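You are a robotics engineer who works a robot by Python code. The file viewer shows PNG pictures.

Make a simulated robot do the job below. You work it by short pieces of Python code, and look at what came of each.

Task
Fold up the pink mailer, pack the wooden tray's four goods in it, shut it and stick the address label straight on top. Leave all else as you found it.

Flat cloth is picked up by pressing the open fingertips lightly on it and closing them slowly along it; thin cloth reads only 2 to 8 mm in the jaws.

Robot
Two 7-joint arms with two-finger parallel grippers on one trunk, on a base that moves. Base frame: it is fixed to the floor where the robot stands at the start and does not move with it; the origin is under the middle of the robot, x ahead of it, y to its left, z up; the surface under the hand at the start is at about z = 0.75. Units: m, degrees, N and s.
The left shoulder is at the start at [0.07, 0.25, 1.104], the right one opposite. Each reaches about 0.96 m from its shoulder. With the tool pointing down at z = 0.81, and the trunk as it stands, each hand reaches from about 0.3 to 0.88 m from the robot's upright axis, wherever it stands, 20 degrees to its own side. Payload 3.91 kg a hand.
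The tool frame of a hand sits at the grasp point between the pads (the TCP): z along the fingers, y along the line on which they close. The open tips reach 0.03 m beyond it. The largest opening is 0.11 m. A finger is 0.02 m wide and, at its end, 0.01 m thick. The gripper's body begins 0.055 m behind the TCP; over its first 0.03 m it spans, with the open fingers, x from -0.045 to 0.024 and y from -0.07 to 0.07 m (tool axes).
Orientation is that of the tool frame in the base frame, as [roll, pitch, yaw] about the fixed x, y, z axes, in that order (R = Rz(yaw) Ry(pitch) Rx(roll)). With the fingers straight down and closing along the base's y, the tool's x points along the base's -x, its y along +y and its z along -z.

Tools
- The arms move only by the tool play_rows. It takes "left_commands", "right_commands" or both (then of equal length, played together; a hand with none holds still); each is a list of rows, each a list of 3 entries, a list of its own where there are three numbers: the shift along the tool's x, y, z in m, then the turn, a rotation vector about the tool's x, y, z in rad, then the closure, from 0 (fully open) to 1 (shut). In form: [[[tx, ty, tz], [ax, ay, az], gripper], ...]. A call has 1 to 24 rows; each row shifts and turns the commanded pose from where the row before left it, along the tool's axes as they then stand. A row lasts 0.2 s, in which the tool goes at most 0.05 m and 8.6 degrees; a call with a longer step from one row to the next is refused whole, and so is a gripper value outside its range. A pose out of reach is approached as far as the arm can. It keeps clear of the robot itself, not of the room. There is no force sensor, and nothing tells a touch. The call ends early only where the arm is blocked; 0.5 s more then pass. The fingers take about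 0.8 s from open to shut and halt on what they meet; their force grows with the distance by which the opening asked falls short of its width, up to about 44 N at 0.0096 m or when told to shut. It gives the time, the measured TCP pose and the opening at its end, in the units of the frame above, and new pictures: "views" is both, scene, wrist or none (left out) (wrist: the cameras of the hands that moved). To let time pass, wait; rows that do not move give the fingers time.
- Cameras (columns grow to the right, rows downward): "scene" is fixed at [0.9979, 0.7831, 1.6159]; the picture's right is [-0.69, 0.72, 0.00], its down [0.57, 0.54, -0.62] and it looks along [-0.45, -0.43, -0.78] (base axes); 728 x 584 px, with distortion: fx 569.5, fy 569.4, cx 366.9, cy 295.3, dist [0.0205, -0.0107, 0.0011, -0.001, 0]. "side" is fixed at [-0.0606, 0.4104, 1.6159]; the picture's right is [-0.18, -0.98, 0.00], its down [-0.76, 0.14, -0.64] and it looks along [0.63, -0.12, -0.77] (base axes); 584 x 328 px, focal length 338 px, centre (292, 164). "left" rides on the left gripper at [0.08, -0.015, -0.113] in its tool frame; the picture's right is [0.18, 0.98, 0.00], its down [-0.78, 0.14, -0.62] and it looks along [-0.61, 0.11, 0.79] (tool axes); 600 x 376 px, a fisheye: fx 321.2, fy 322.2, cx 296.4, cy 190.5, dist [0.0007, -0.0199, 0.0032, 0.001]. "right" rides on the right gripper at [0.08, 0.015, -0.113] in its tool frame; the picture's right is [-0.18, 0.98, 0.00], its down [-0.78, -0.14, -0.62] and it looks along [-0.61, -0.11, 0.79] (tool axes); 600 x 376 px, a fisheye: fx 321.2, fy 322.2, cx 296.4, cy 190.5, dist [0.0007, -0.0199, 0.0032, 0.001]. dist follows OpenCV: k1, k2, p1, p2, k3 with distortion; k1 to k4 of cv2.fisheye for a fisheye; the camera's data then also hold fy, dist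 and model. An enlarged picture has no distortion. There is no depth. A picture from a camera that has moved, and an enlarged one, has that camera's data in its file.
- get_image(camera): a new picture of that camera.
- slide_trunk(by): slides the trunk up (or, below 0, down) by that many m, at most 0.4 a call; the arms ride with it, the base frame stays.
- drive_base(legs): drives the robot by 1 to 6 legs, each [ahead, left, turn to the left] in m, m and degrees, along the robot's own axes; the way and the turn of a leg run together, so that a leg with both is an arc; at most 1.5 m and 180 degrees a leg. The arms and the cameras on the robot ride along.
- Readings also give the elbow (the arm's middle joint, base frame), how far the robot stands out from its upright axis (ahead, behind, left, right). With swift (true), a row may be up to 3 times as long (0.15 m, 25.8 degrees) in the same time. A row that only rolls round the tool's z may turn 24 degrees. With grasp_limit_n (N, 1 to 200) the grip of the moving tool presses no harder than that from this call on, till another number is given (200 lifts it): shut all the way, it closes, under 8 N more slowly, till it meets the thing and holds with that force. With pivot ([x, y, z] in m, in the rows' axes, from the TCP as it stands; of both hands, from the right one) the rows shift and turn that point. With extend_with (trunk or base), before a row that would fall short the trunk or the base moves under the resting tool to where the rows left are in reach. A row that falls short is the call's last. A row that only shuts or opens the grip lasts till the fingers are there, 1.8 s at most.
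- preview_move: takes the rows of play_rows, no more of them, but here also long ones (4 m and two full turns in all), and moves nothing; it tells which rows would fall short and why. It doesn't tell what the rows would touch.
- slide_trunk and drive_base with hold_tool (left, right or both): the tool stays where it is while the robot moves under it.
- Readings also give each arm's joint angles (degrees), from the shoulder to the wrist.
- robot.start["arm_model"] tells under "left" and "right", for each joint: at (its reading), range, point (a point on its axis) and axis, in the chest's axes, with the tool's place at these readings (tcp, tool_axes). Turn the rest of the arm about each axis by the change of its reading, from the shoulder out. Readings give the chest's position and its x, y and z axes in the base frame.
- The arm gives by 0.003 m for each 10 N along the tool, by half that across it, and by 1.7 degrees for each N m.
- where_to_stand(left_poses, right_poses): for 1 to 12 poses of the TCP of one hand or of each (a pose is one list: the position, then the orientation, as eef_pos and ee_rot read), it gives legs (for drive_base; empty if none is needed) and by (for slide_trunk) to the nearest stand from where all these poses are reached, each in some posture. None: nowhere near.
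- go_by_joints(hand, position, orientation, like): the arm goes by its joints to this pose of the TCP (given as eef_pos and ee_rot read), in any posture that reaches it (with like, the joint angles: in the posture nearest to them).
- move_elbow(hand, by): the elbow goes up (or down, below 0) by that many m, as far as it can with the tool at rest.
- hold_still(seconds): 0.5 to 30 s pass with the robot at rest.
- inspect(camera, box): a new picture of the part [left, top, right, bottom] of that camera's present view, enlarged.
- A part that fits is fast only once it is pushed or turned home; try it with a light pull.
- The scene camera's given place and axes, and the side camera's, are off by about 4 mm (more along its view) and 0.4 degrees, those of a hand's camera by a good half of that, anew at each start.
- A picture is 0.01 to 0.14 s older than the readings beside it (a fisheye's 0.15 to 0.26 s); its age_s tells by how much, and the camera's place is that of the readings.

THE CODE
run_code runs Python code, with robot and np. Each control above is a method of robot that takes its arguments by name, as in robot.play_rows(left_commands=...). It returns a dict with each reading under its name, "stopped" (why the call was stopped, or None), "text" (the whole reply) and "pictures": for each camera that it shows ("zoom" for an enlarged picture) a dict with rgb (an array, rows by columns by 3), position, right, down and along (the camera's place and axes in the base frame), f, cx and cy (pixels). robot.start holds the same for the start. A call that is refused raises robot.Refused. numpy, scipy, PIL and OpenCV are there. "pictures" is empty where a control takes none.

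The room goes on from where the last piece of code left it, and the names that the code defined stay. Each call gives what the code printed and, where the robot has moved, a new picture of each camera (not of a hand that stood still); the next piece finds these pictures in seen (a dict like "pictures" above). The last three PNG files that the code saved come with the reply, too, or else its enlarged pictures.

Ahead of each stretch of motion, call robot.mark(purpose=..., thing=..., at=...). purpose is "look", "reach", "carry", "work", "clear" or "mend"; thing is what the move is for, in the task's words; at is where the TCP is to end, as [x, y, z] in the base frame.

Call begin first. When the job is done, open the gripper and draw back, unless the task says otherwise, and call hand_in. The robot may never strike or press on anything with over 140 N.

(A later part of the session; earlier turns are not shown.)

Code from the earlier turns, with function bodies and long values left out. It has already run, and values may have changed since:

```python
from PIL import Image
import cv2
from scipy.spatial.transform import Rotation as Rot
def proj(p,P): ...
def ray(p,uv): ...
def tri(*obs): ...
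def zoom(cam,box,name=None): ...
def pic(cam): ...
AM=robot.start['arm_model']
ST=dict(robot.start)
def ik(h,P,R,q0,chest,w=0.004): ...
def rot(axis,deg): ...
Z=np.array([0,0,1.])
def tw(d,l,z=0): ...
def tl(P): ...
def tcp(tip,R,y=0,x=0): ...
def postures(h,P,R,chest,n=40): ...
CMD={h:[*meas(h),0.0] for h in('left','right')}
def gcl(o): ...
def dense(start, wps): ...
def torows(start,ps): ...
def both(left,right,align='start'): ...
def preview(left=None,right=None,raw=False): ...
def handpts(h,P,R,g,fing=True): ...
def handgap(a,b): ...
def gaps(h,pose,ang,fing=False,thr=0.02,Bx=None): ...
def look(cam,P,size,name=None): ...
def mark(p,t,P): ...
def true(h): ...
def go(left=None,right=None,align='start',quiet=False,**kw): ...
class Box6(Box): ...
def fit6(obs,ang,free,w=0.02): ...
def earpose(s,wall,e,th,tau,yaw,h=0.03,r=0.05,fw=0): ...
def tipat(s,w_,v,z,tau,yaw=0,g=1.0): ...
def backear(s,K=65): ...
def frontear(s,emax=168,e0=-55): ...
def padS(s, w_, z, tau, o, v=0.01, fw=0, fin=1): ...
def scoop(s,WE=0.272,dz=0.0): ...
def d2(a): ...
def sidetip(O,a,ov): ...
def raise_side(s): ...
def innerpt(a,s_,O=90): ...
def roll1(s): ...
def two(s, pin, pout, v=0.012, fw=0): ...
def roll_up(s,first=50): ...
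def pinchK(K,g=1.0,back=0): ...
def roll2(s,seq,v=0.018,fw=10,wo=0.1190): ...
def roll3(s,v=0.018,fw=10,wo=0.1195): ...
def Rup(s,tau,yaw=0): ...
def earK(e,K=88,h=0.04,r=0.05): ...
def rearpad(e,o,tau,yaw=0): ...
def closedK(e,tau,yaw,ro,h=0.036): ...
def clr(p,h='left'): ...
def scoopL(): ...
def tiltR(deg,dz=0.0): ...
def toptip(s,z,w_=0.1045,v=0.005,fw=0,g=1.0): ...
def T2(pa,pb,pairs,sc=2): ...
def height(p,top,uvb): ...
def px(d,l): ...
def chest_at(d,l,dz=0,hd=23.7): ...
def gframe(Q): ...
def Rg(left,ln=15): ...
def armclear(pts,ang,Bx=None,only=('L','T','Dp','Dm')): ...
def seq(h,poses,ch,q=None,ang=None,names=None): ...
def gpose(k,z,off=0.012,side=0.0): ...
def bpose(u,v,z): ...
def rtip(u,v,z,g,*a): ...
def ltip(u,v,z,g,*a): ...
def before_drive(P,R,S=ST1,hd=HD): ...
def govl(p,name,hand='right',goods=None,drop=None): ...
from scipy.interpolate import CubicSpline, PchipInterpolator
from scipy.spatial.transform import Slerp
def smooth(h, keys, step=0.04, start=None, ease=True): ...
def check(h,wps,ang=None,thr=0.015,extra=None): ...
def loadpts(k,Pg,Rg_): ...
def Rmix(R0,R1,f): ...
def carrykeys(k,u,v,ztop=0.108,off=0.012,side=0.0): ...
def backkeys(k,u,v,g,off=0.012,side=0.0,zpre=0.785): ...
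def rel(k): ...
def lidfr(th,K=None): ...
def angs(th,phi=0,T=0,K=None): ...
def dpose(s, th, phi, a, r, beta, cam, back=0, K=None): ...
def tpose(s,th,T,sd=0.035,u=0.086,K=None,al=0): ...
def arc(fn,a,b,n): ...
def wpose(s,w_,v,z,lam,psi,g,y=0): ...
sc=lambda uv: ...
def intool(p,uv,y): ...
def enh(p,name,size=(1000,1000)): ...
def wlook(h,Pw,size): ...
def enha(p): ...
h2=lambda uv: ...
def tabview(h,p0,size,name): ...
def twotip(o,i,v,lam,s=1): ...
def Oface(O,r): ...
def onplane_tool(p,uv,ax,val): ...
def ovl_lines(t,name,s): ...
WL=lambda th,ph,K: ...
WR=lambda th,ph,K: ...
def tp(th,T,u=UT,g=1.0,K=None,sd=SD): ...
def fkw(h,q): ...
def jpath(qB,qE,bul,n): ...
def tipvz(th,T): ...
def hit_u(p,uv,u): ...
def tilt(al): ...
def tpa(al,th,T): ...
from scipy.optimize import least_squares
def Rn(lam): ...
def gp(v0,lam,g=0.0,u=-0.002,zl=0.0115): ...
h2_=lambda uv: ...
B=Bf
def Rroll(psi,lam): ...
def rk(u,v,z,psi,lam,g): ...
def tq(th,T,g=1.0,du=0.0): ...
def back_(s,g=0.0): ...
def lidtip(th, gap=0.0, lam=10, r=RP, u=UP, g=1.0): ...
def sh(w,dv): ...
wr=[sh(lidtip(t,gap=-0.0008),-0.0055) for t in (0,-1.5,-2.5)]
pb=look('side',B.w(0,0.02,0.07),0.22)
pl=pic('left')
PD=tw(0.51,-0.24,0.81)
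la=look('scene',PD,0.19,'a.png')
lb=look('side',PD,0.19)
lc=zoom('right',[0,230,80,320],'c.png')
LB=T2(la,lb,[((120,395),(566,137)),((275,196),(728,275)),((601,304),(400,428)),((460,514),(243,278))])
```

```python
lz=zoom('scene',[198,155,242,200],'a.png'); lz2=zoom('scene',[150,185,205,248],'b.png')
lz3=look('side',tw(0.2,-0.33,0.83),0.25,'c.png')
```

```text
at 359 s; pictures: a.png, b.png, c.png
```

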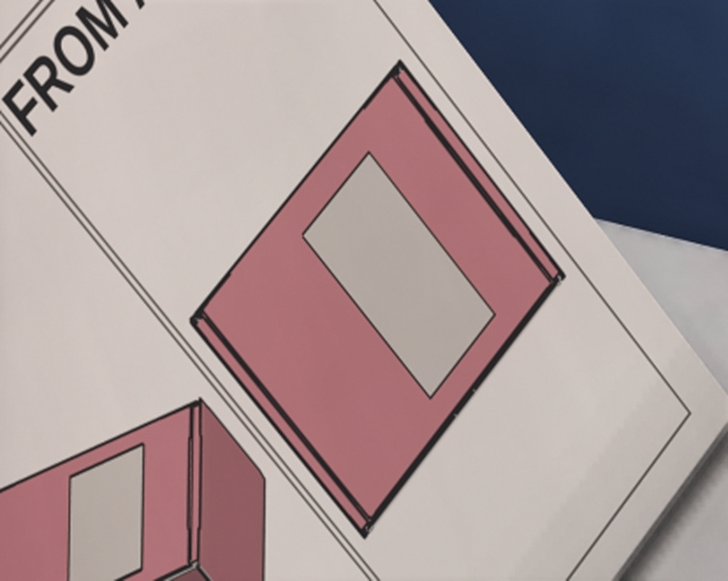

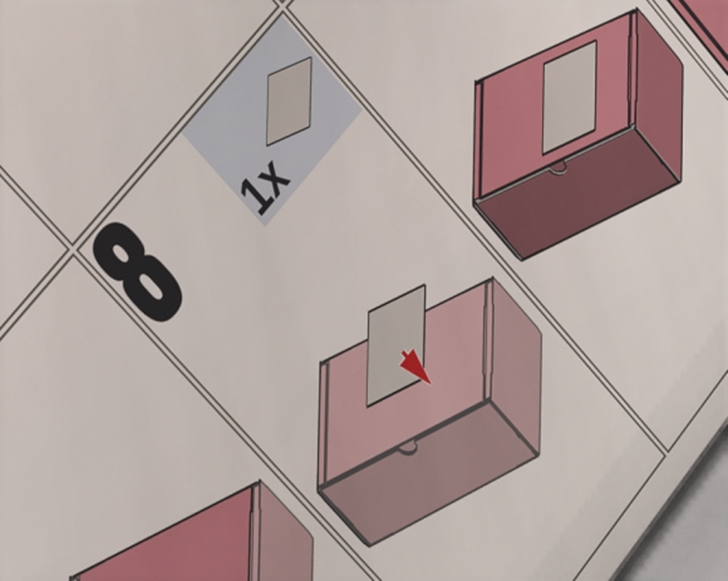

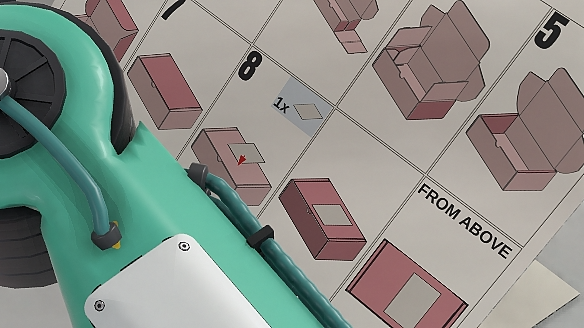

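```python
src=np.float32([(191,320),(400,61),(565,277),(365,538)]); dst=np.float32([(0.117,-0.0765),(-0.117,-0.0765),(-0.117,0.0765),(0.117,0.0765)])
Hm=cv2.getPerspectiveTransform(src,dst); q=cv2.perspectiveTransform(np.float32([[(302,236),(369,152),(495,314),(430,398)]]),Hm)[0]; print((q*1000).round(1),q.mean(0))
print(tl(B.c),B.ang)
print({k:v for k,v in ST.items() if k not in('pictures','text')})
```

```text
[[ 18.3 -57.7]
 [-57.7 -57.8]
 [-58.2  57.1]
 [ 17.7  57. ]] [-0.02   -0.0004]
[0.3651 0.3496 0.749 ] 110.24606627094107
{'stopped': None, 'time': 359.4, 'left_eef_pos': [0.3716, 0.736, 0.8486], 'left_ee_rot': [88.5, -79.2, 21.8], 'left_opening': 0.008, 'left_joint angles': [41.2, 31.2, -35.5, 66.7, -45.6, 78.6, -77.7], 'left_elbow': [-0.0598, 0.8409, 0.8539], 'right_eef_pos': [0.4989, 0.5857, 0.8571], 'right_ee_rot': [180.0, 9.9, -159.3], 'right_opening': 0.0, 'right_joint angles': [98.2, 7.6, -114.6, 66.5, -81.6, 66.9, -119.8], 'right_elbow': [0.3726, 0.2287, 1.1535], 'trunk travel left (down, up)': [-0.539, 0.401], 'robot x, y, heading': [-0.1712, 0.3113, 23.3], 'stands out': [0.76, 0.29, 0.532, 0.369], 'chest position': [-0.1668, 0.3108, 1.1043], 'chest axes': [[0.9187, 0.395, -0.004], [-0.395, 0.9187, -0.0011], [0.0032, 0.0026, 1.0]], 'arm_model': {'left': {'at': [-46.41, 85.21, 73.35, 115.71, 99.06, -115.45, 23.47], 'range': [[-66.0, 170.0], [-23.0, 147.0], [-147.0, 147.0], [2.0, 144.0], [-164.0, 164.0], [-115.0, 115.0], [-172.0, 172.0]], 'point': [[0.0666, 0.172, 0.0009], [0.0666, 0.2476, 0.0011], [0.0594, 0.3672, -0.0056], [0.0602, 0.6479, -0.0121], [0.1646, 0.6237, 0.0421], [0.3724, 0.5329, 0.151], [0.3727, 0.533, 0.096]], 'axis': [[0.0, -1.0, -0.0021], [0.6917, 0.0016, -0.7222], [0.0603, -0.9966, 0.0556], [0.4566, -0.022, -0.8894], [-0.8259, 0.3612, -0.4329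], [-0.3985, -0.9172, -0.0049], [-0.0052, -0.0031, 1.0]], 'slides': [False, False, False, False, False, False, False], 'tcp': [0.3734, 0.5335, -0.039], 'tool_axes': [[-1.0, 0.0003, -0.0052], [0.0003, 1.0, 0.0031], [0.0052, 0.0031, -1.0]]}, 'right': {'at': [94.99, 5.95, -72.85, 93.78, -83.73, 107.14, -90.49], 'range': [[-66.0, 170.0], [-23.0, 147.0], [-147.0, 147.0], [2.0, 144.0], [-164.0, 164.0], [-115.0, 115.0], [-172.0, 172.0]], 'point': [[0.0666, -0.1768, 0.0002], [0.0666, -0.2524, 0.0], [0.1855, -0.2648, 0.0107], [0.4643, -0.2749, 0.0418], [0.4849, -0.1627, 0.0793], [0.4866, 0.0775, 0.1543], [0.4869, 0.0777, 0.0993]], 'axis': [[0.0, -1.0, -0.0021], [0.09, 0.0021, -0.9959], [0.9906, -0.1038, 0.0893], [-0.1164, -0.2954, 0.9483], [0.0066, 0.9545, 0.2981], [-1.0, 0.0085, -0.005], [0.0051, 0.0036, -1.0]], 'slides': [False, False, False, False, False, False, False], 'tcp': [0.4875, 0.0781, -0.0357], 'tool_axes': [[-1.0, 0.0, -0.0051], [0.0, 1.0, 0.0036], [0.0051, 0.0036, -1.0]]}}, "right joints allow a turn about the tool's z of": [300.0, -50.0], "left joints allow a turn about the tool's z of": [100.0, -300.0]}
at 359 s; pictures: none, as the robot has not moved
```

```python
E0=(LB[2]+LB[3])/2; E0[2]=0.8225; e1=(LB[0]+LB[1]-LB[2]-LB[3]); e1[2]=0; e1/=np.linalg.norm(e1); print(tl(E0),np.degrees(np.arctan2(e1[1],e1[0])))
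def lframe(e1,tau):
    e2=np.cross(Z,e1); M=rot(e2,tau); return M@e1,e2,M@Z
def lpose(E,e1,tau,gam,up,depth=0.014,lat=0.0,g=1.0):
    # E: middle of the label's held end; hand pinches there, yawed by gam from the label's length
    a,b,c=lframe(e1,tau); z=np.cos(np.radians(gam))*a+np.sin(np.radians(gam))*b; y=up*c; R=np.stack([np.cross(y,z),y,z],1)
    return (tcp(E+depth*a+lat*b,R),R,g)
print(lframe(e1,6)[0])
chest=(np.array(ST['chest position']),np.array(ST['chest axes']).T)
EP=B.w(-0.02,0.057,0.092)
for gam in (25,35):
  for up in (1,-1):
    print('--- gam',gam,'up',up)
    P,R,_=lpose(E0,e1,6,gam,up); print('pick, camera dir',tl(R[:,0]+tw(0,0)).round(2)); postures('right',P,R,chest,25)
    P,R,_=lpose(EP,-B.V,6.5,gam,up); print('place'); postures('right',P,R,chest,25)
```

```text
[ 0.5347 -0.1639  0.8225] -66.63197534935284
[ 0.3945 -0.9129 -0.1045]
--- gam 25 up 1
pick, camera dir [0.91 0.41 0.04]
place
right margin 28 [ 15.   6. -30. 105.  -9. -33. 113.] elbow [-0.17  0.07  0.72]
right margin 25 [  84.   25. -121.  105.  -24.  -65. -146.] elbow [ 0.07 -0.06  1.05]
right margin 12 [ 53.  31. -82. 105. 152.  51.   2.] elbow [-0.01 -0.09  0.89]
right margin 0 [   6.  -21.   -8.  105. -164.   35. -121.] elbow [-0.23  0.24  0.74]
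--- gam 25 up -1
pick, camera dir [-0.91 -0.41 -0.04]
place
right margin 39 [ 28.  20. -49. 105. -22. -39. -33.] elbow [-0.11 -0.03  0.77]
right margin 39 [ 38.  27. -64. 105. -27. -44. -16.] elbow [-0.06 -0.07  0.82]
right margin 9 [  80.   27. -116.  105.  154.   63. -151.] elbow [ 0.06 -0.07  1.03]
right margin 6 [ 27.  20. -49. 105. 158.  39. 146.] elbow [-0.11 -0.03  0.77]
right margin 0 [   6.  -21.   -8.  105. -164.   35.   59.] elbow [-0.23  0.24  0.74]
--- gam 35 up 1
pick, camera dir [0.83 0.56 0.06]
right margin 24 [57.  7. -1. 27. 95. 49.  8.] elbow [0.05 0.05 0.9 ]
right margin 20 [  74.   19. -109.   27.    7.  -63. -151.] elbow [ 0.07 -0.02  0.99]
right margin 18 [  76.   -5.  121.   27.  129.  -39. -139.] elbow [0.09 0.11 1.  ]
right margin 11 [  78.   16. -133.   27. -153.   61.   35.] elbow [ 0.08 -0.    1.01]
right margin 4 [  60.   -2.   43.   27. -132.  -39. -167.] elbow [0.06 0.1  0.92]
place
right margin 33 [ 17.  10. -30. 104.  15. -28.  98.] elbow [-0.16  0.03  0.73]
right margin 28 [  81.   30. -118.  104.  -35.  -51. -143.] elbow [ 0.05 -0.09  1.04]
right margin 18 [  69.   34. -101.  104.  146.   44.   23.] elbow [ 0.02 -0.11  0.98]
right margin 13 [  11.   -5.  -15.  104. -151.   35. -114.] elbow [-0.2   0.14  0.72]
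--- gam 35 up -1
pick, camera dir [-0.83 -0.56 -0.06]
right margin 24 [ 64.  18. -64.  27. -29. -61.  18.] elbow [ 0.06 -0.01  0.94]
right margin 24 [ 60.  15. -40.  27. -49. -57.  12.] elbow [0.05 0.   0.92]
right margin 17 [  74.   -6.  109.   27.  -36.   37. -143.] elbow [0.09 0.11 0.98]
right margin 5 [  60.   15.  -44.   27.  134.   58. -167.] elbow [0.05 0.   0.92]
place
right margin 40 [ 23.  18. -39. 104.   3. -27. -62.] elbow [-0.13 -0.01  0.75]
right margin 40 [ 30.  25. -50. 104. -10. -28. -38.] elbow [-0.1  -0.06  0.79]
right margin 40 [ 46.  33. -71. 104. -26. -33.  -6.] elbow [-0.04 -0.11  0.87]
right margin 18 [  81.   30. -117.  104.  145.   51. -144.] elbow [ 0.05 -0.09  1.04]
right margin 13 [  11.   -6.  -14.  104. -151.   36.   64.] elbow [-0.2   0.14  0.72]
right margin 2 [ 37.  29. -59. 104. 161.  30. 158.] elbow [-0.08 -0.08  0.82]
at 359 s; pictures: none, as the robot has not moved
```

```python
GAM=35; 
PK=lpose(E0+0.002*Z,e1,6,GAM,1,g=gcl(0.026))
pre=(PK[0]-0.05*PK[1][:,2]+0.0*Z,PK[1],gcl(0.026))
qn=np.array(ST['right_joint angles'])
qL,_,_,_=ik('right',CMD['right'][0]+0.035*Z,CMD['right'][1],qn,chest)
qP,e,ea,_=ik('right',pre[0],pre[1],np.array([80,20,-113,45,0,-65,-150.]),chest); print(qL.round(),qP.round(),e,ea)
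def jp(h,qa,qb,bul,ts):
    return [(qa+(qb-qa)*t+np.array(bul)*4*t*(1-t),)+fkw(h,qa+(qb-qa)*t+np.array(bul)*4*t*(1-t)) for t in ts]
path=jp('right',qL,qP,[6,0,0,8,0,0,0],np.linspace(0,1,19))
AC=dict(angs(0,0,90,88),Dp=90,Dm=90,F=85)
prev=None
for q,P,R in path:
    pts=handpts('right',P,R,0.8); 
    print(q.round(),tl(P+0.03*R[:,2]).round(3),'low %.3f'%(pts[:,2].min()-0.749),gaps('right',(P,R,0.9),AC,fing=True,thr=0.05), '' if prev is None else (round(np.linalg.norm(P-prev[0]),3),round(np.degrees(Rot.from_matrix(prev[1].T@R).magnitude()),1))); prev=(P,R)
print(np.linalg.norm(path[0][1]-(CMD['right'][0]+0.035*Z)),np.linalg.norm(path[-1][1]-pre[0]))
```

```text
[  97.    9. -107.   66.  -86.   73. -120.] [  77.   24. -112.   45.    9.  -75. -150.] 2.8914261214149845e-06 0.003213198408775023
[  97.    9. -107.   66.  -86.   73. -120.] [0.369 0.329 0.86 ] low 0.109 {'L': 32} 
[  97.   10. -108.   67.  -80.   65. -122.] [0.372 0.358 0.862] low 0.108 {'L': 32} (np.float64(0.024), np.float64(9.4))
[  97.   10. -108.   67.  -75.   57. -123.] [0.378 0.383 0.87 ] low 0.112 {'L': 37} (np.float64(0.022), np.float64(9.3))
[  97.   11. -108.   67.  -70.   48. -125.] [0.387 0.405 0.881] low 0.120 {'L': 46} (np.float64(0.021), np.float64(9.2))
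[  97.   12. -108.   67.  -65.   40. -127.] [0.399 0.421 0.896] low 0.132 {} (np.float64(0.021), np.float64(9.2))
[  96.   13. -109.   67.  -59.   32. -128.] [0.416 0.431 0.912] low 0.146 {} (np.float64(0.021), np.float64(9.3))
[  96.   14. -109.   66.  -54.   24. -130.] [0.437 0.432 0.929] low 0.162 {} (np.float64(0.023), np.float64(9.4))
[  95.   15. -109.   66.  -49.   15. -131.] [0.462 0.425 0.946] low 0.171 {} (np.float64(0.027), np.float64(9.5))
[  94.   15. -109.   65.  -44.    7. -133.] [0.489 0.409 0.96 ] low 0.172 {} (np.float64(0.031), np.float64(9.7))
[  93.   16. -109.   64.  -39.   -1. -135.] [0.517 0.382 0.97 ] low 0.173 {} (np.float64(0.036), np.float64(9.9))
[  92.   17. -110.   62.  -33.   -9. -136.] [0.545 0.346 0.975] low 0.170 {} (np.float64(0.042), np.float64(10.2))
[  91.   18. -110.   61.  -28.  -18. -138.] [0.569 0.301 0.975] low 0.164 {} (np.float64(0.047), np.float64(10.5))
[  89.   19. -110.   59.  -23.  -26. -140.] [0.589 0.247 0.968] low 0.152 {} (np.float64(0.052), np.float64(10.9))
[  87.   20. -110.   58.  -18.  -34. -141.] [0.602 0.187 0.955] low 0.136 {} (np.float64(0.058), np.float64(11.2))
[  86.   20. -111.   55.  -12.  -42. -143.] [0.605 0.122 0.936] low 0.116 {} (np.float64(0.062), np.float64(11.6))
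[  84.   21. -111.   53.   -7.  -51. -145.] [0.598 0.055 0.912] low 0.093 {} (np.float64(0.066), np.float64(12.0))
[  82.   22. -111.   51.   -2.  -59. -146.] [ 0.579 -0.013  0.885] low 0.068 {} (np.float64(0.069), np.float64(12.4))
[  79.   23. -111.   48.    3.  -67. -148.] [ 0.548 -0.077  0.856] low 0.041 {} (np.float64(0.071), np.float64(12.8))
[  77.   24. -112.   45.    9.  -75. -150.] [ 0.506 -0.137  0.827] low 0.014 {} (np.float64(0.072), np.float64(13.1))
5.086209005796663e-05 7.175938100746831e-05
at 359 s; pictures: none, as the robot has not moved
```

```python
tipof=lambda w:w[0]+0.03*w[1][:,2]
def shaped(h,qa,qb,tips,ts,wq):
    out=[]; rg=np.array(AM[h]['range'])
    for t,Td in zip(ts,tips):
        q0=qa+(qb-qa)*t
        def f(q):
            P,R=fkw(h,q); return np.r_[(P+0.03*R[:,2]-Td)*1000,(q-q0)*wq]
        q=least_squares(f,q0,bounds=(rg[:,0]+3,rg[:,1]-3)).x; out.append((q,)+fkw(h,q))
    return out
T0_=tipof(CMD['right'])+0.03*Z; T3_=tipof(pre)
qL,_,_,_=ik('right',CMD['right'][0]+0.03*Z,CMD['right'][1],qn,chest)
c1_=T0_+0.07*Z-0.08*B.U; c2_=T3_-0.09*PK[1][:,2]+0.05*Z
ts=np.linspace(0,1,20); bez=lambda t:(1-t)**3*T0_+3*t*(1-t)**2*c1_+3*t*t*(1-t)*c2_+t**3*T3_
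path=shaped('right',qL,qP,[bez(t) for t in ts],ts,np.array([.1,.1,.2,.1,.3,.5,.5]))
prev=None
for q,P,R in path:
    pts=handpts('right',P,R,0.8)
    print(q.round(),tl(P+0.03*R[:,2]).round(3),'low %.3f'%(pts[:,2].min()-0.749),gaps('right',(P,R,0.9),AC,fing=True,thr=0.05), '' if prev is None else (round(float(np.linalg.norm(P-prev[0])),3),round(float(np.degrees(Rot.from_matrix(prev[1].T@R).magnitude())),1))); prev=(P,R)
def Rleft(p): 
    z=-B.U*np.cos(np.radians(p))-Z*np.sin(np.radians(p)); return np.stack([np.cross(B.V,z),B.V,z],1)
print(np.degrees(Rot.from_matrix(CMD['left'][1].T@Rleft(0)).as_rotvec()))
RL=Rleft(50); hovL=(tcp(B.w(0.05,-0.035,0.15),RL),RL,1.0)
wl=smooth('left',[(tcp(B.w(0.125,0.04,0.135),Rleft(15)),Rleft(15),0.97),hovL],step=0.02)
check('left',wl,ang=AC,thr=0.04); print(len(wl))
wr=[(CMD['right'][0]+0.008*Z,CMD['right'][1],1.0),(CMD['right'][0]+0.03*Z,CMD['right'][1],1.0)]+[(P,R,float(np.interp(i,[0,12,18],[1,1,pre[2]])),0.049,8.55) for i,(q,P,R) in enumerate(path[1:-1])]+[pre+(0.049,8.55)]
preview(left=wl,right=wr)
```

```text
[  97.    9. -107.   66.  -86.   73. -120.] [0.369 0.329 0.855] low 0.104 {'L': 27} 
[  98.   15. -108.   71.  -81.   65. -121.] [0.369 0.315 0.865] low 0.111 {'L': 35} (0.021, 8.9)
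[  99.   21. -108.   75.  -76.   58. -123.] [0.371 0.297 0.873] low 0.116 {'L': 41} (0.023, 9.2)
[  99.   27. -109.   78.  -71.   50. -125.] [0.374 0.276 0.88 ] low 0.120 {'L': 45, 'Im': 50, 'Dm': 49} (0.025, 9.6)
[  98.   32. -109.   81.  -66.   42. -126.] [0.378 0.252 0.885] low 0.123 {'L': 49, 'Om': 48, 'Im': 47, 'Dm': 49} (0.027, 9.8)
[  97.   38. -110.   83.  -61.   34. -128.] [0.383 0.227 0.889] low 0.124 {} (0.028, 9.9)
[  96.   42. -110.   85.  -56.   27. -129.] [0.389 0.199 0.891] low 0.125 {} (0.029, 9.8)
[  94.   46. -110.   87.  -51.   19. -131.] [0.396 0.17  0.892] low 0.125 {} (0.03, 9.7)
[  92.   50. -110.   88.  -46.   11. -132.] [0.404 0.14  0.892] low 0.117 {} (0.03, 9.4)
[  91.   52. -110.   90.  -41.    3. -134.] [0.413 0.11  0.89 ] low 0.106 {} (0.03, 9.2)
[  89.   54. -111.   90.  -36.   -5. -136.] [0.422 0.079 0.887] low 0.097 {} (0.029, 9.0)
[  88.   54. -111.   90.  -31.  -13. -137.] [0.431 0.048 0.884] low 0.088 {} (0.029, 8.8)
[  87.   54. -111.   90.  -27.  -21. -139.] [0.441 0.019 0.879] low 0.080 {} (0.028, 8.7)
[  86.   54. -111.   89.  -22.  -29. -140.] [ 0.451 -0.01   0.874] low 0.072 {} (0.027, 8.7)
[  85.   52. -111.   87.  -17.  -36. -142.] [ 0.461 -0.037  0.867] low 0.065 {} (0.026, 8.8)
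[  84.   49. -111.   84.  -12.  -44. -143.] [ 0.47  -0.063  0.86 ] low 0.057 {} (0.024, 9.0)
[  83.   46. -111.   80.   -6.  -52. -145.] [ 0.48  -0.086  0.853] low 0.049 {} (0.023, 9.4)
[  82.   41. -111.   73.   -1.  -60. -146.] [ 0.489 -0.106  0.845] low 0.040 {} (0.021, 10.2)
[  80.   34. -111.   64.    4.  -68. -148.] [ 0.498 -0.123  0.836] low 0.029 {} (0.02, 11.6)
[  77.   24. -112.   45.    9.  -75. -150.] [ 0.506 -0.137  0.827] low 0.015 {} (0.019, 14.5)
[ 0.   0.  10.9]
left gaps {'F': 30, 'L': 33, 'T': 39, 'eFp': 29, 'Op': 23, 'Ip': 28, 'Dp': 34}
10
left 10 rows: every row is in reach
right 40 rows: every row is in reach
at 359 s; pictures: scene, side
```

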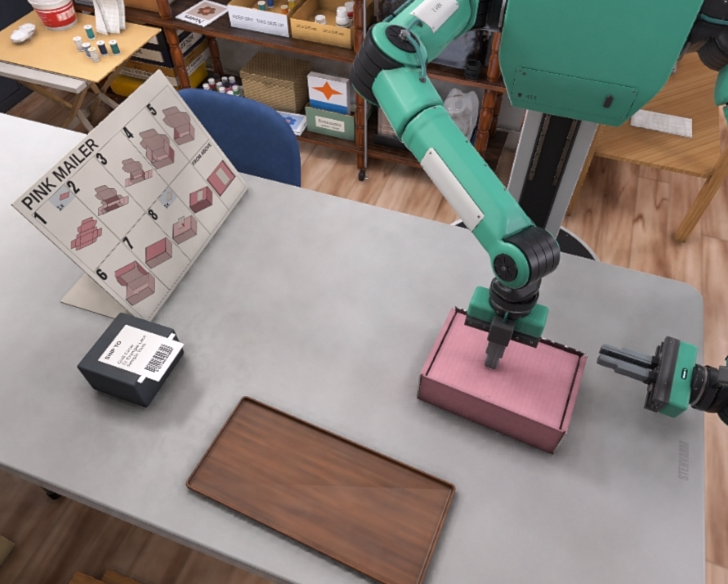

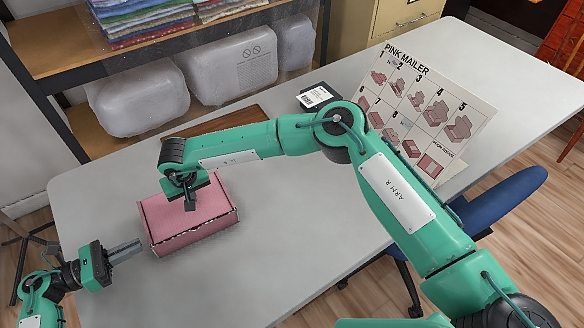

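```python
def even(poses,n,ease=True):
    Ps=np.array([p[0] for p in poses]); Rs=Rot.from_matrix(np.array([p[1] for p in poses]))
    ds=np.array([max(np.linalg.norm(Ps[i+1]-Ps[i])/0.045,np.degrees((Rs[i].inv()*Rs[i+1]).magnitude())/8.3,1e-4) for i in range(len(poses)-1)]); t=np.r_[0,np.cumsum(ds)]
    n=n or int(np.ceil(t[-1]+0.5)); w=np.ones(n)
    if ease: w[-1]=0.5
    tt=np.minimum(np.cumsum(w)/w.sum()*t[-1],t[-1]); sp=PchipInterpolator(t,Ps); sl=Slerp(t,Rs)
    return [(sp(x),sl(x).as_matrix()) for x in tt]
pp=even([(P,R) for q,P,R in path[:-1]]+[pre[:2]],None); n=len(pp); print(n)
wr=[(CMD['right'][0]+0.008*Z,CMD['right'][1],1.0),(CMD['right'][0]+0.03*Z,CMD['right'][1],1.0)]+[(P,R,float(np.interp(i,[0,n-9,n-2],[1,1,pre[2]])),0.049,8.55) for i,(P,R) in enumerate(pp)]
print(len(dense(CMD['right'],wr)))
d=dense(CMD['right'],wr); r_=robot.preview_move(right_commands=torows(CMD['right'],d[-23:]+[PK])); print({k:v for k,v in r_.items() if k!='pictures'})
```

```text
23
25
{'stopped': None, 'text': 'every row is in reach', 'every row is in reach': ''}
at 359 s; pictures: scene, side
```

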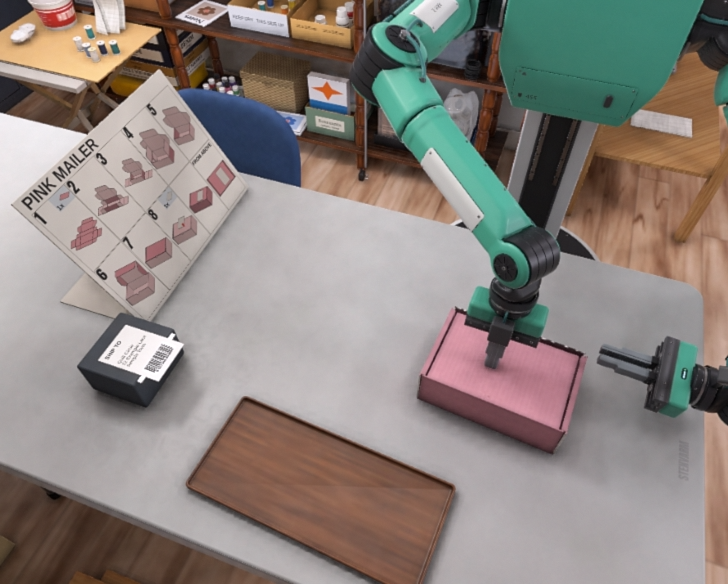

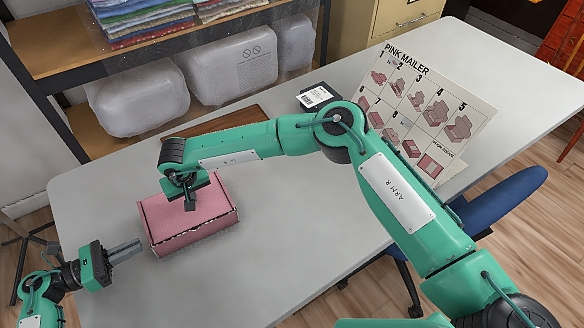

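```python
mark('clear','lid of the mailer',wr[1][0])
go(right=wr[:2])
pb=look('side',B.w(0,0.02,0.07),0.22); Image.fromarray(cv2.resize(pb['rgb'],None,fx=2,fy=2,interpolation=cv2.INTER_CUBIC)).save('b.png'); pl=pic('left'); Image.fromarray(cv2.resize(pl['rgb'],None,fx=2,fy=2,interpolation=cv2.INTER_CUBIC)).save('c.png')
```

```text
right tip(box) [-21.1  -5.8 104.7] err [-1.1 -0.1 -0.9] read-cam [-0.1 -0.3 -0.7] rot err [ 0.   0.1 -0.4] open 0.0 q [ 100.    8. -113.   67.  -81.   69. -120.]
at 360 s; pictures: scene, right, side, b.png, c.png
```

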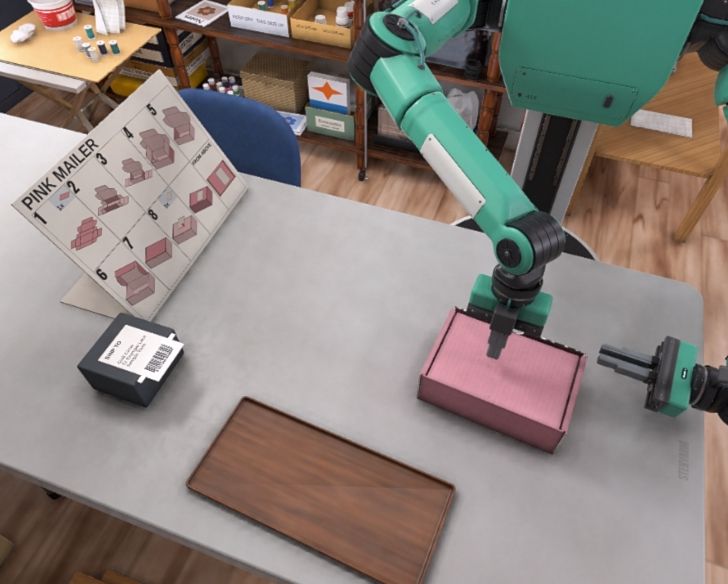

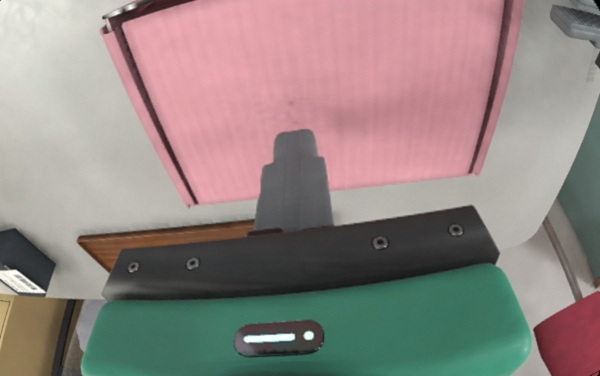

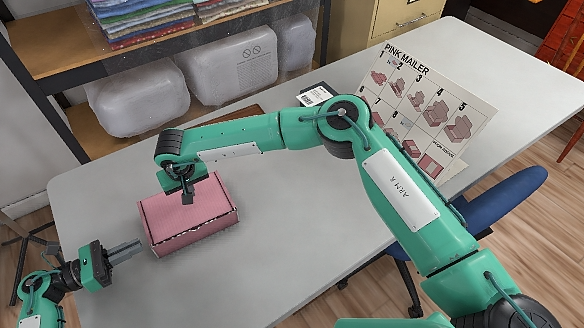

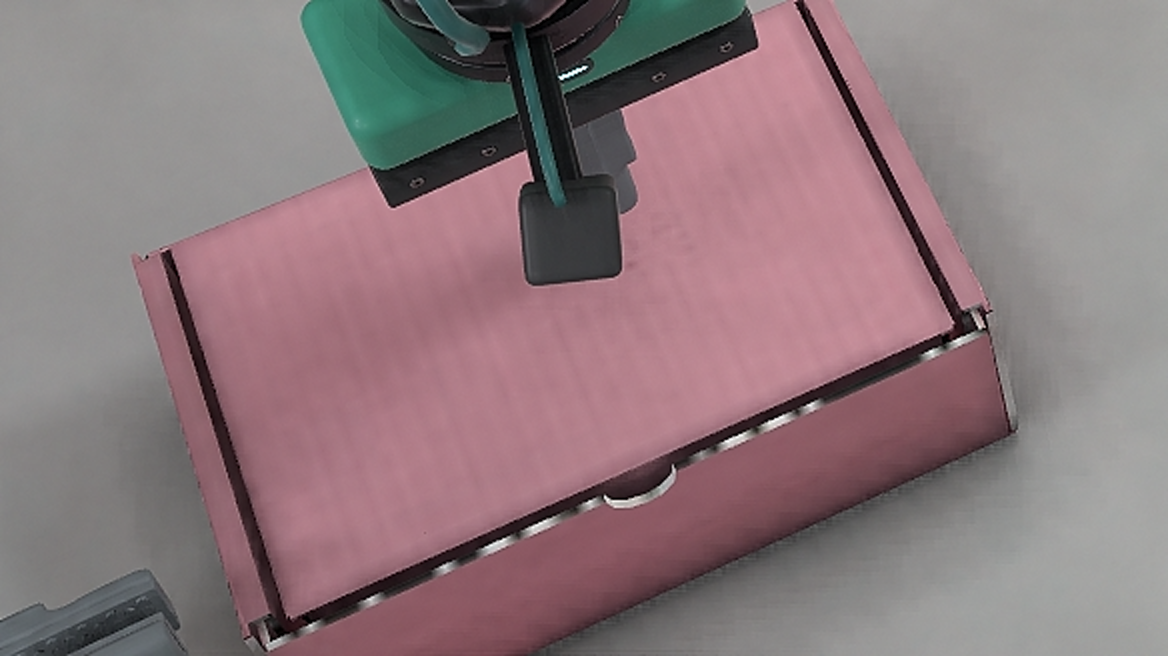

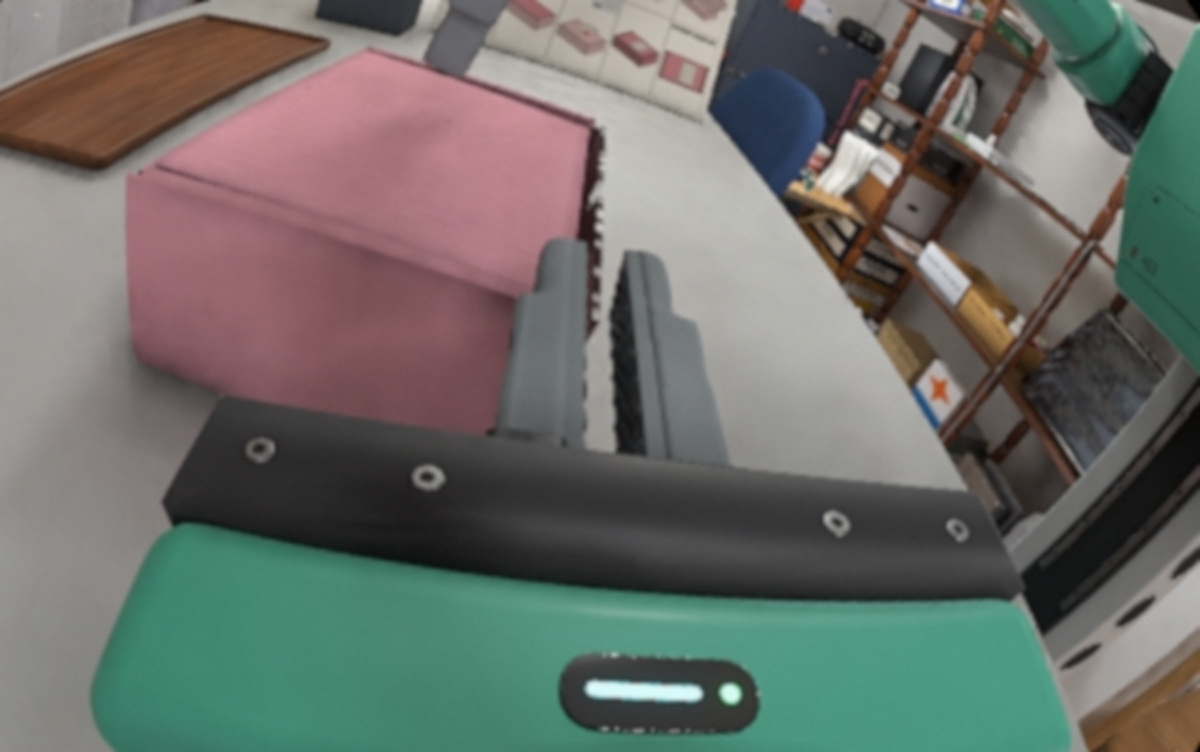

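```python
wr2=wr[2:]
wl=smooth('left',[(tcp(B.w(0.125,0.04,0.135),Rleft(15)),Rleft(15),0.97),hovL],step=0.016)
D,n=both(wl,wr2,'end'); print(n,min(handgap(a,b) for a,b in zip(D['left'],D['right'])))
mark('reach','address label',wr2[-1][0])
go(left=wl,right=wr2,align='end')
pr=pic('right'); pw=wlook('right',E0+0.02*e1,0.16); Image.fromarray(pw['rgb']).save('a.png')
```

```text
23 0.15049080934018533
left tip(box) [ 48.5 -35.3 148.7] err [-1.4 -0.4 -1.4] read-cam [0.1 0.3 0.8] rot err [-0.1  0.3  0.1] open 0.0 q [ 74.  20. -61.  56. -80.  81. -62.]
right tip(box) [-475.2 -175.8   75.2] err [ 0.1 -1.2 -3.1] read-cam [ 0.3  0.3 -0. ] rot err [ 0.2  0.3 -0.1] open 0.0259 q [  80.   23. -121.   47.   15.  -75. -146.]
right px [303. 109.]
at 366 s; pictures: scene, right, left, side, a.png
```

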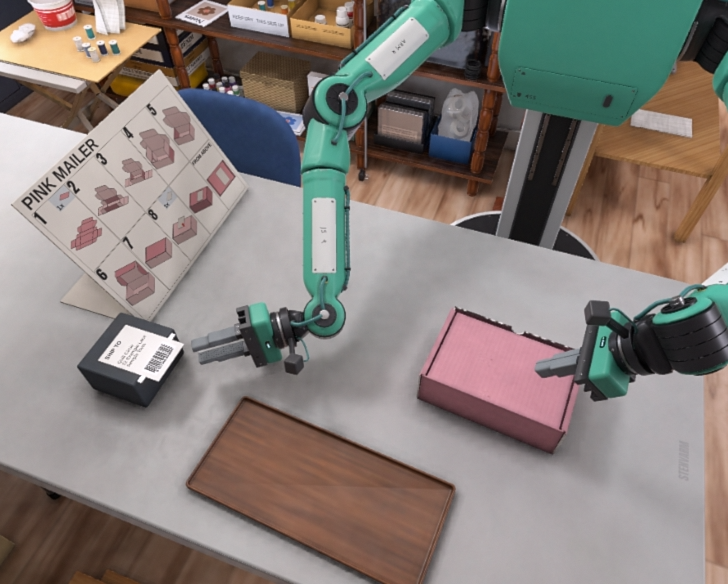

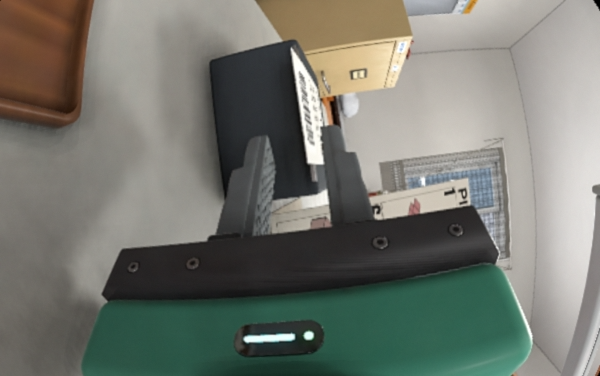

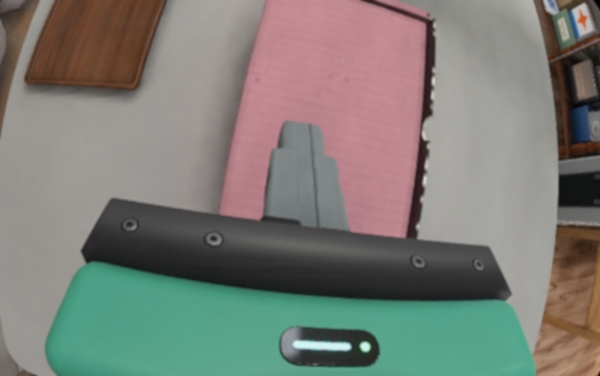

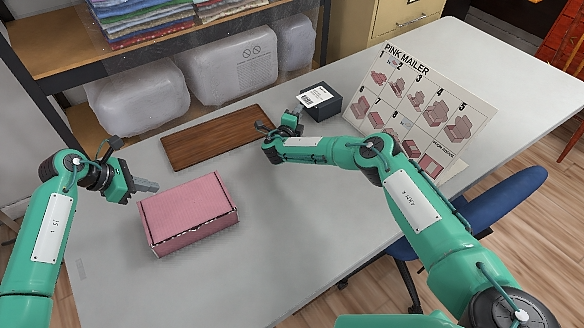

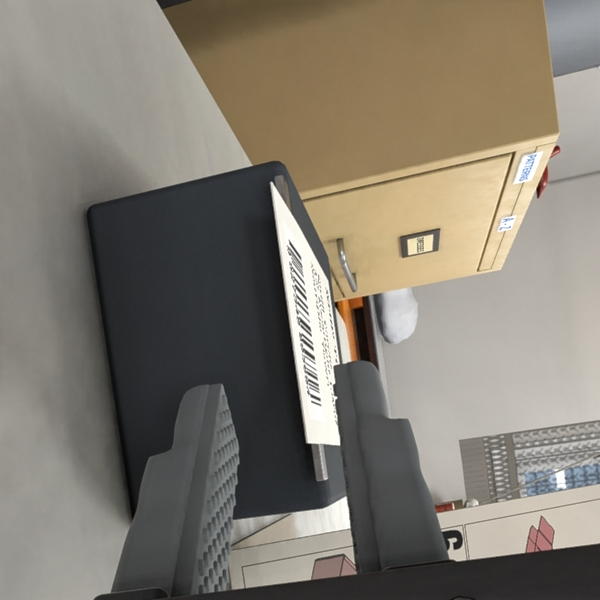

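```python
for uv,i,us in (((270,181),3,(460,514)),((306,443),2,(601,304))):
    X,e=tri((pw,uv),(la,us)); print(i,tl(X).round(4),np.round(e,4),'fixed cams',tl(LB[i]).round(4))
    d=ray(pw,uv); t=(LB[i]-pw['position'])@d; print('   nearest on wrist ray',tl(pw['position']+t*d).round(4))
sc=look('scene',(E0+tipof(CMD['right']))/2,0.12,'a.png')
P,R=true('right'); print(tl(P+0.03*R[:,2]).round(4),tl(tipof(PK)).round(4))
im=sc['rgb'].copy()
for s in (1,-1):
    o=ST['right_opening']/2; Q=np.array([[-.01,s*o,-.02],[-.01,s*o,.03],[.01,s*o,.03],[.01,s*o,-.02]])@R.T+P
    cv2.polylines(im,[(proj(sc,Q)*16).astype(np.int32)],False,(255,255,0),1,cv2.LINE_AA,4)
Image.fromarray(im).save('a.png')
preview(right=[PK])
```

```text
3 [ 0.5723 -0.1637  0.8235] [0.0012 0.0012] fixed cams [ 0.5727 -0.1643  0.8221]
   nearest on wrist ray [ 0.5717 -0.165   0.824 ]
2 [ 0.4977 -0.162   0.824 ] [0.0001 0.0001] fixed cams [ 0.4966 -0.1635  0.8216]
   nearest on wrist ray [ 0.4977 -0.1639  0.8238]
[ 0.5077 -0.1365  0.8242] [ 0.5345 -0.1778  0.823 ]
right 2 rows: every row is in reach
at 366 s; pictures: scene, side, a.png
```

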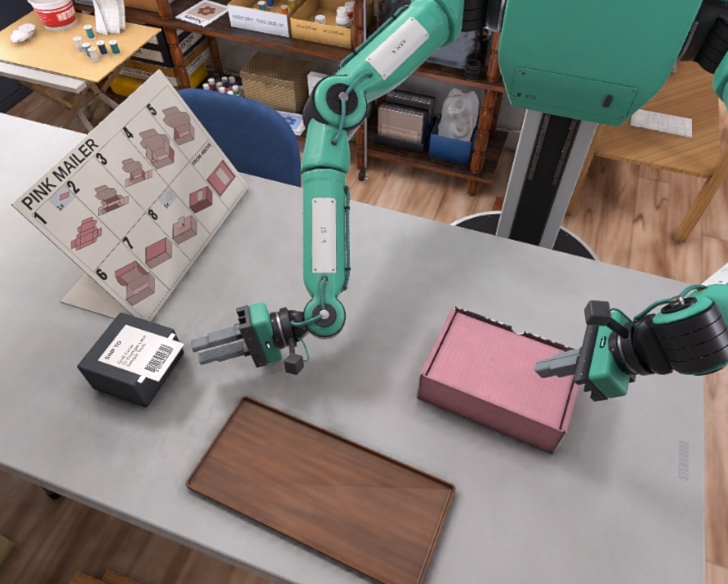

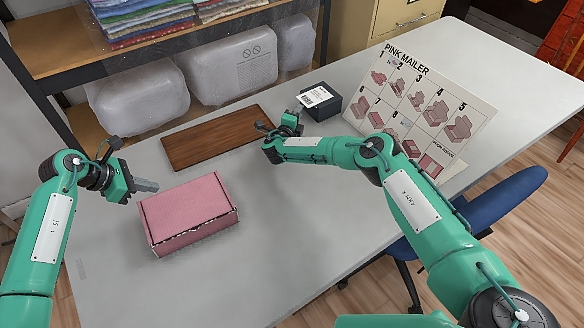

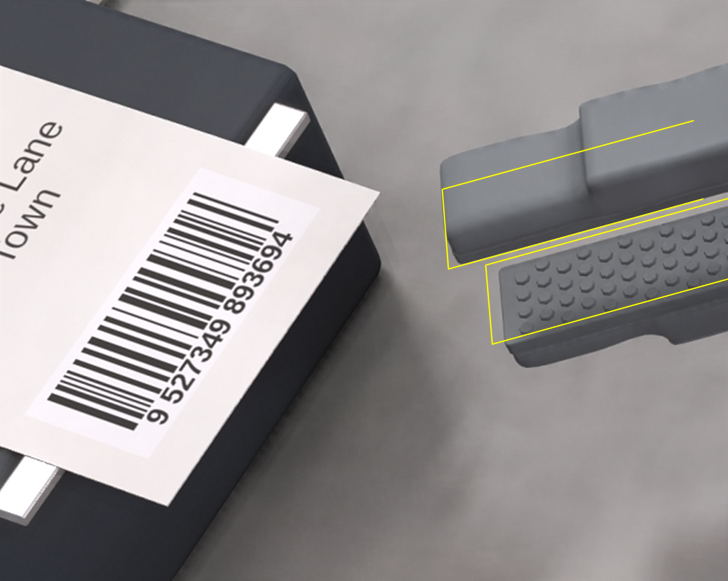

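```python
PK=lpose(E0+0.0052*Z,e1,6,GAM,1,depth=0.0155,g=gcl(0.014))
mark('reach','address label',PK[0])
go(right=[(PK[0]-0.025*PK[1][:,2],PK[1],gcl(0.022)),(PK[0]-0.008*PK[1][:,2],PK[1],gcl(0.018)),(PK[0],PK[1],gcl(0.018))])
P,R=true('right'); print(tl(P+0.03*R[:,2]).round(4))
pw=wlook('right',E0+0.01*e1,0.10); Image.fromarray(pw['rgb']).save('a.png'); sc=look('scene',E0,0.12,'b.png')
```

```text
right tip(box) [-516.  -207.5   76.9] err [-0.1 -1.9 -0.1] read-cam [ 1.2  0.4 -0. ] rot err [ 0.2  0.2 -0.2] open 0.0182 q [  77.   19. -119.   30.   16.  -64. -148.]
[ 0.5364 -0.1795  0.8259]
right px [287. 148.]
at 367 s; pictures: scene, right, side, a.png, b.png
```

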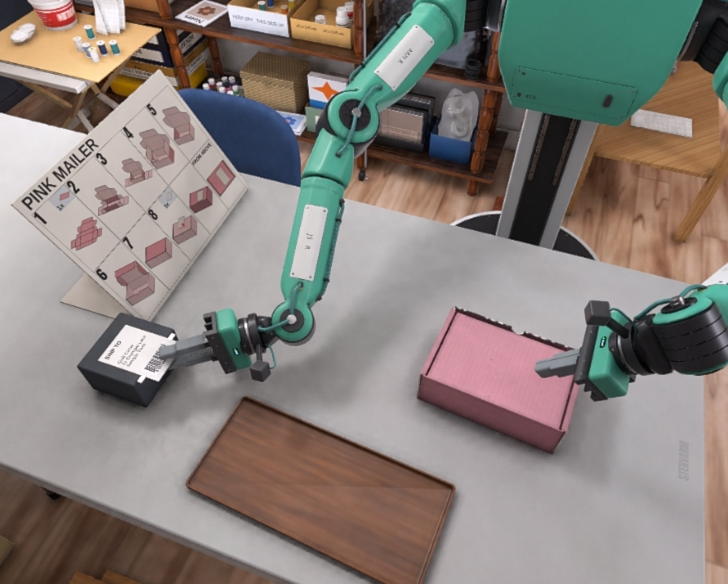

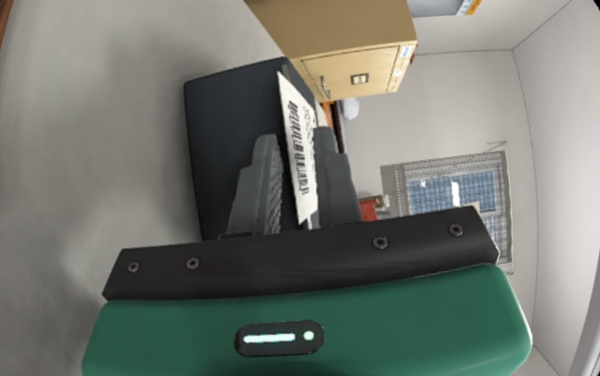

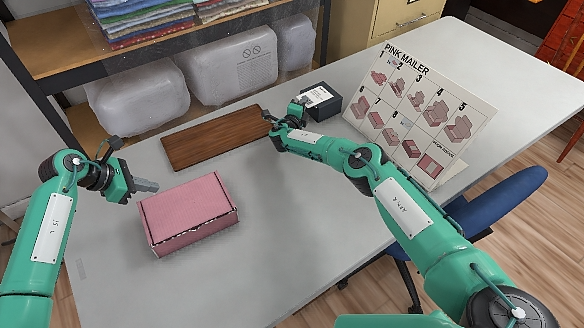

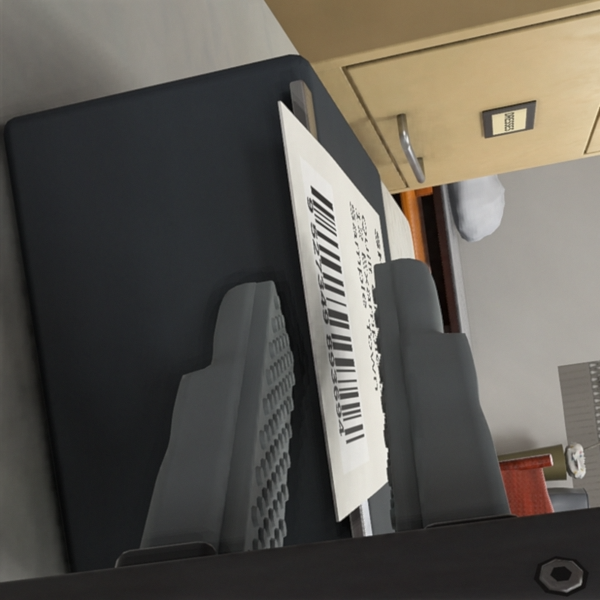

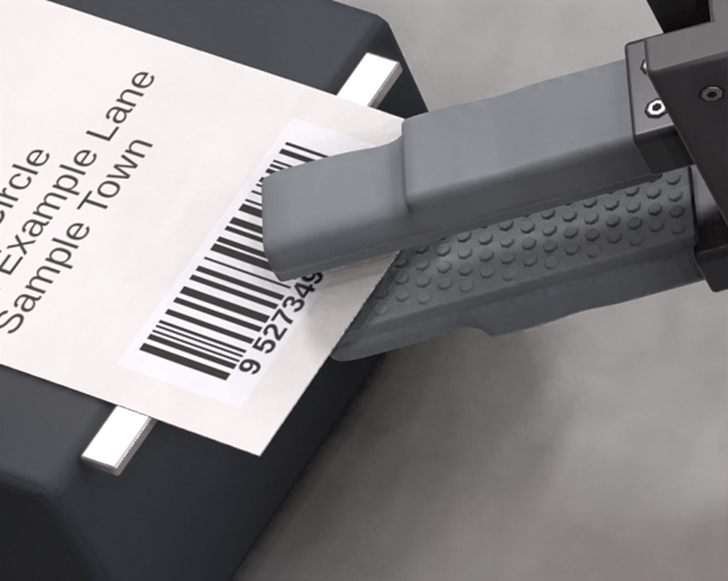

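```python
mark('reach','address label',PK[0]-0.002*Z)
go(right=[(PK[0]-0.002*Z,PK[1],gcl(0.012)),(None,None,1.0)],grasp_limit_n=12)
P,R=true('right'); print(tl(P+0.03*R[:,2]).round(4))
pw=wlook('right',E0+0.01*e1,0.10); Image.fromarray(pw['rgb']).save('a.png'); sc=look('scene',E0+0.03*e1,0.16,'b.png')
```

```text
right tip(box) [-515.9 -209.2   78.6] err [ 0.  -3.6  3.2] read-cam [-0.7  0.1 -0.2] rot err [-0.6  0.3 -0.2] open 0.0004 q [  76.   19. -119.   28.   15.  -63. -148.]
[ 0.5382 -0.1795  0.8276]
right px [285. 152.]
at 369 s; pictures: scene, right, side, a.png, b.png
```

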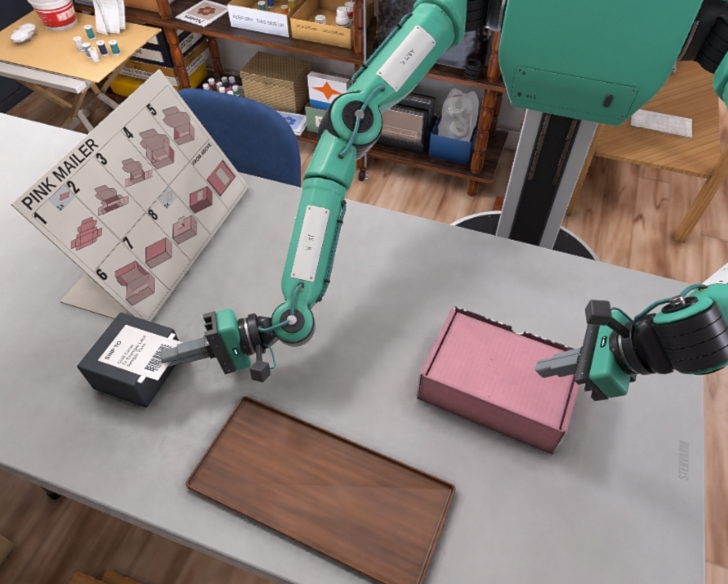

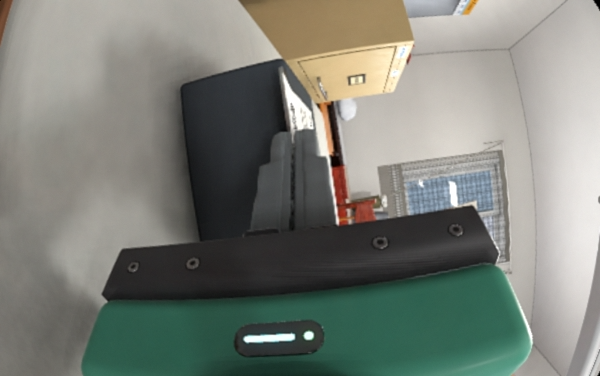

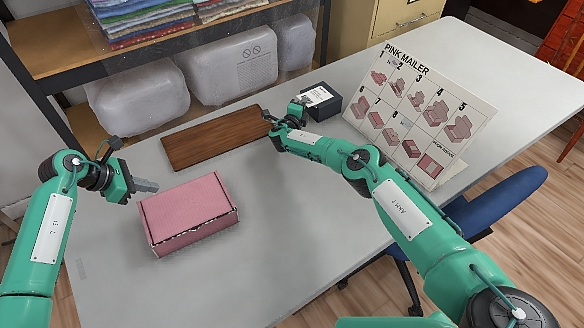

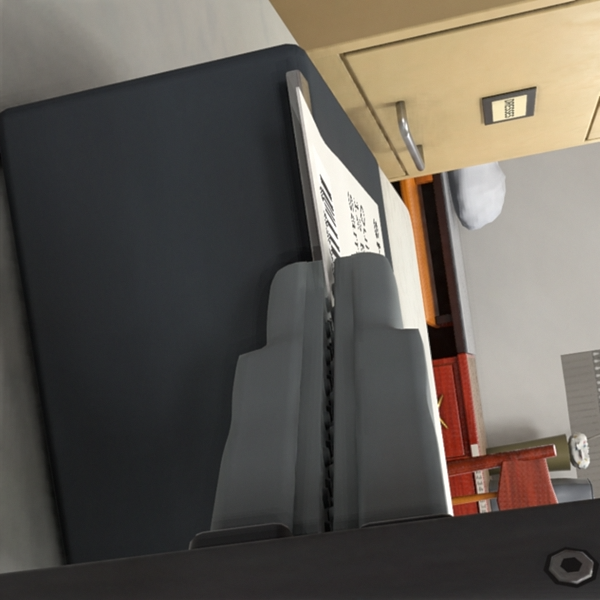

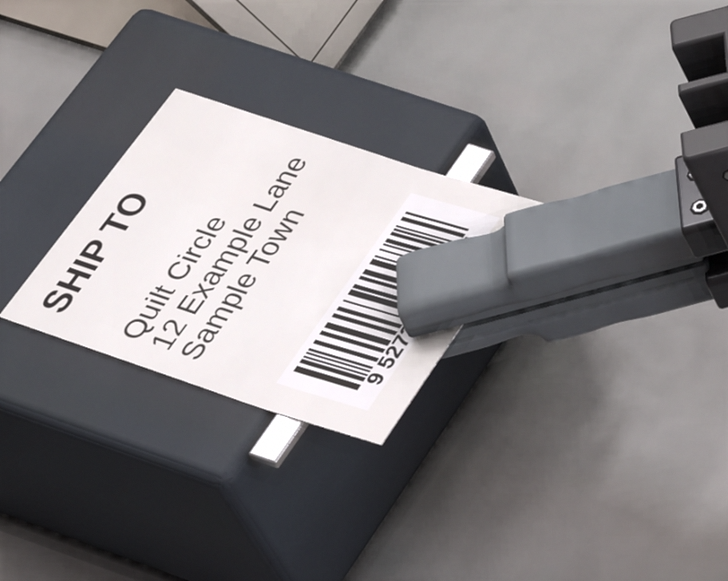

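```python
EH=E0+0.0045*Z
def peel(h,b,tau): return lpose(EH+h*Z+b*e1,e1,tau,GAM,1,depth=0.0155,g=1.0)
wr=[peel(0.004,0.0005,8),peel(0.010,0.0015,12),peel(0.018,0.003,16)]
mark('work','address label, peeled off the dispenser',wr[-1][0])
go(right=wr)
sc=look('scene',E0+0.03*e1,0.2,'b.png'); sd=look('side',E0+0.03*e1,0.16,'c.png'); pw=wlook('right',E0+0.03*e1,0.14); Image.fromarray(pw['rgb']).save('a.png')
```

```text
right tip(box) [-519.  -208.    90.8] err [-0.6 -2.3 -0.8] read-cam [0.2 0.3 0.4] rot err [ 0.2  0.1 -0. ] open 0.0004 q [  81.   24. -115.   38.   21.  -63. -150.]
right px [277. 154.]
at 370 s; pictures: scene, right, side, b.png, c.png, a.png
```

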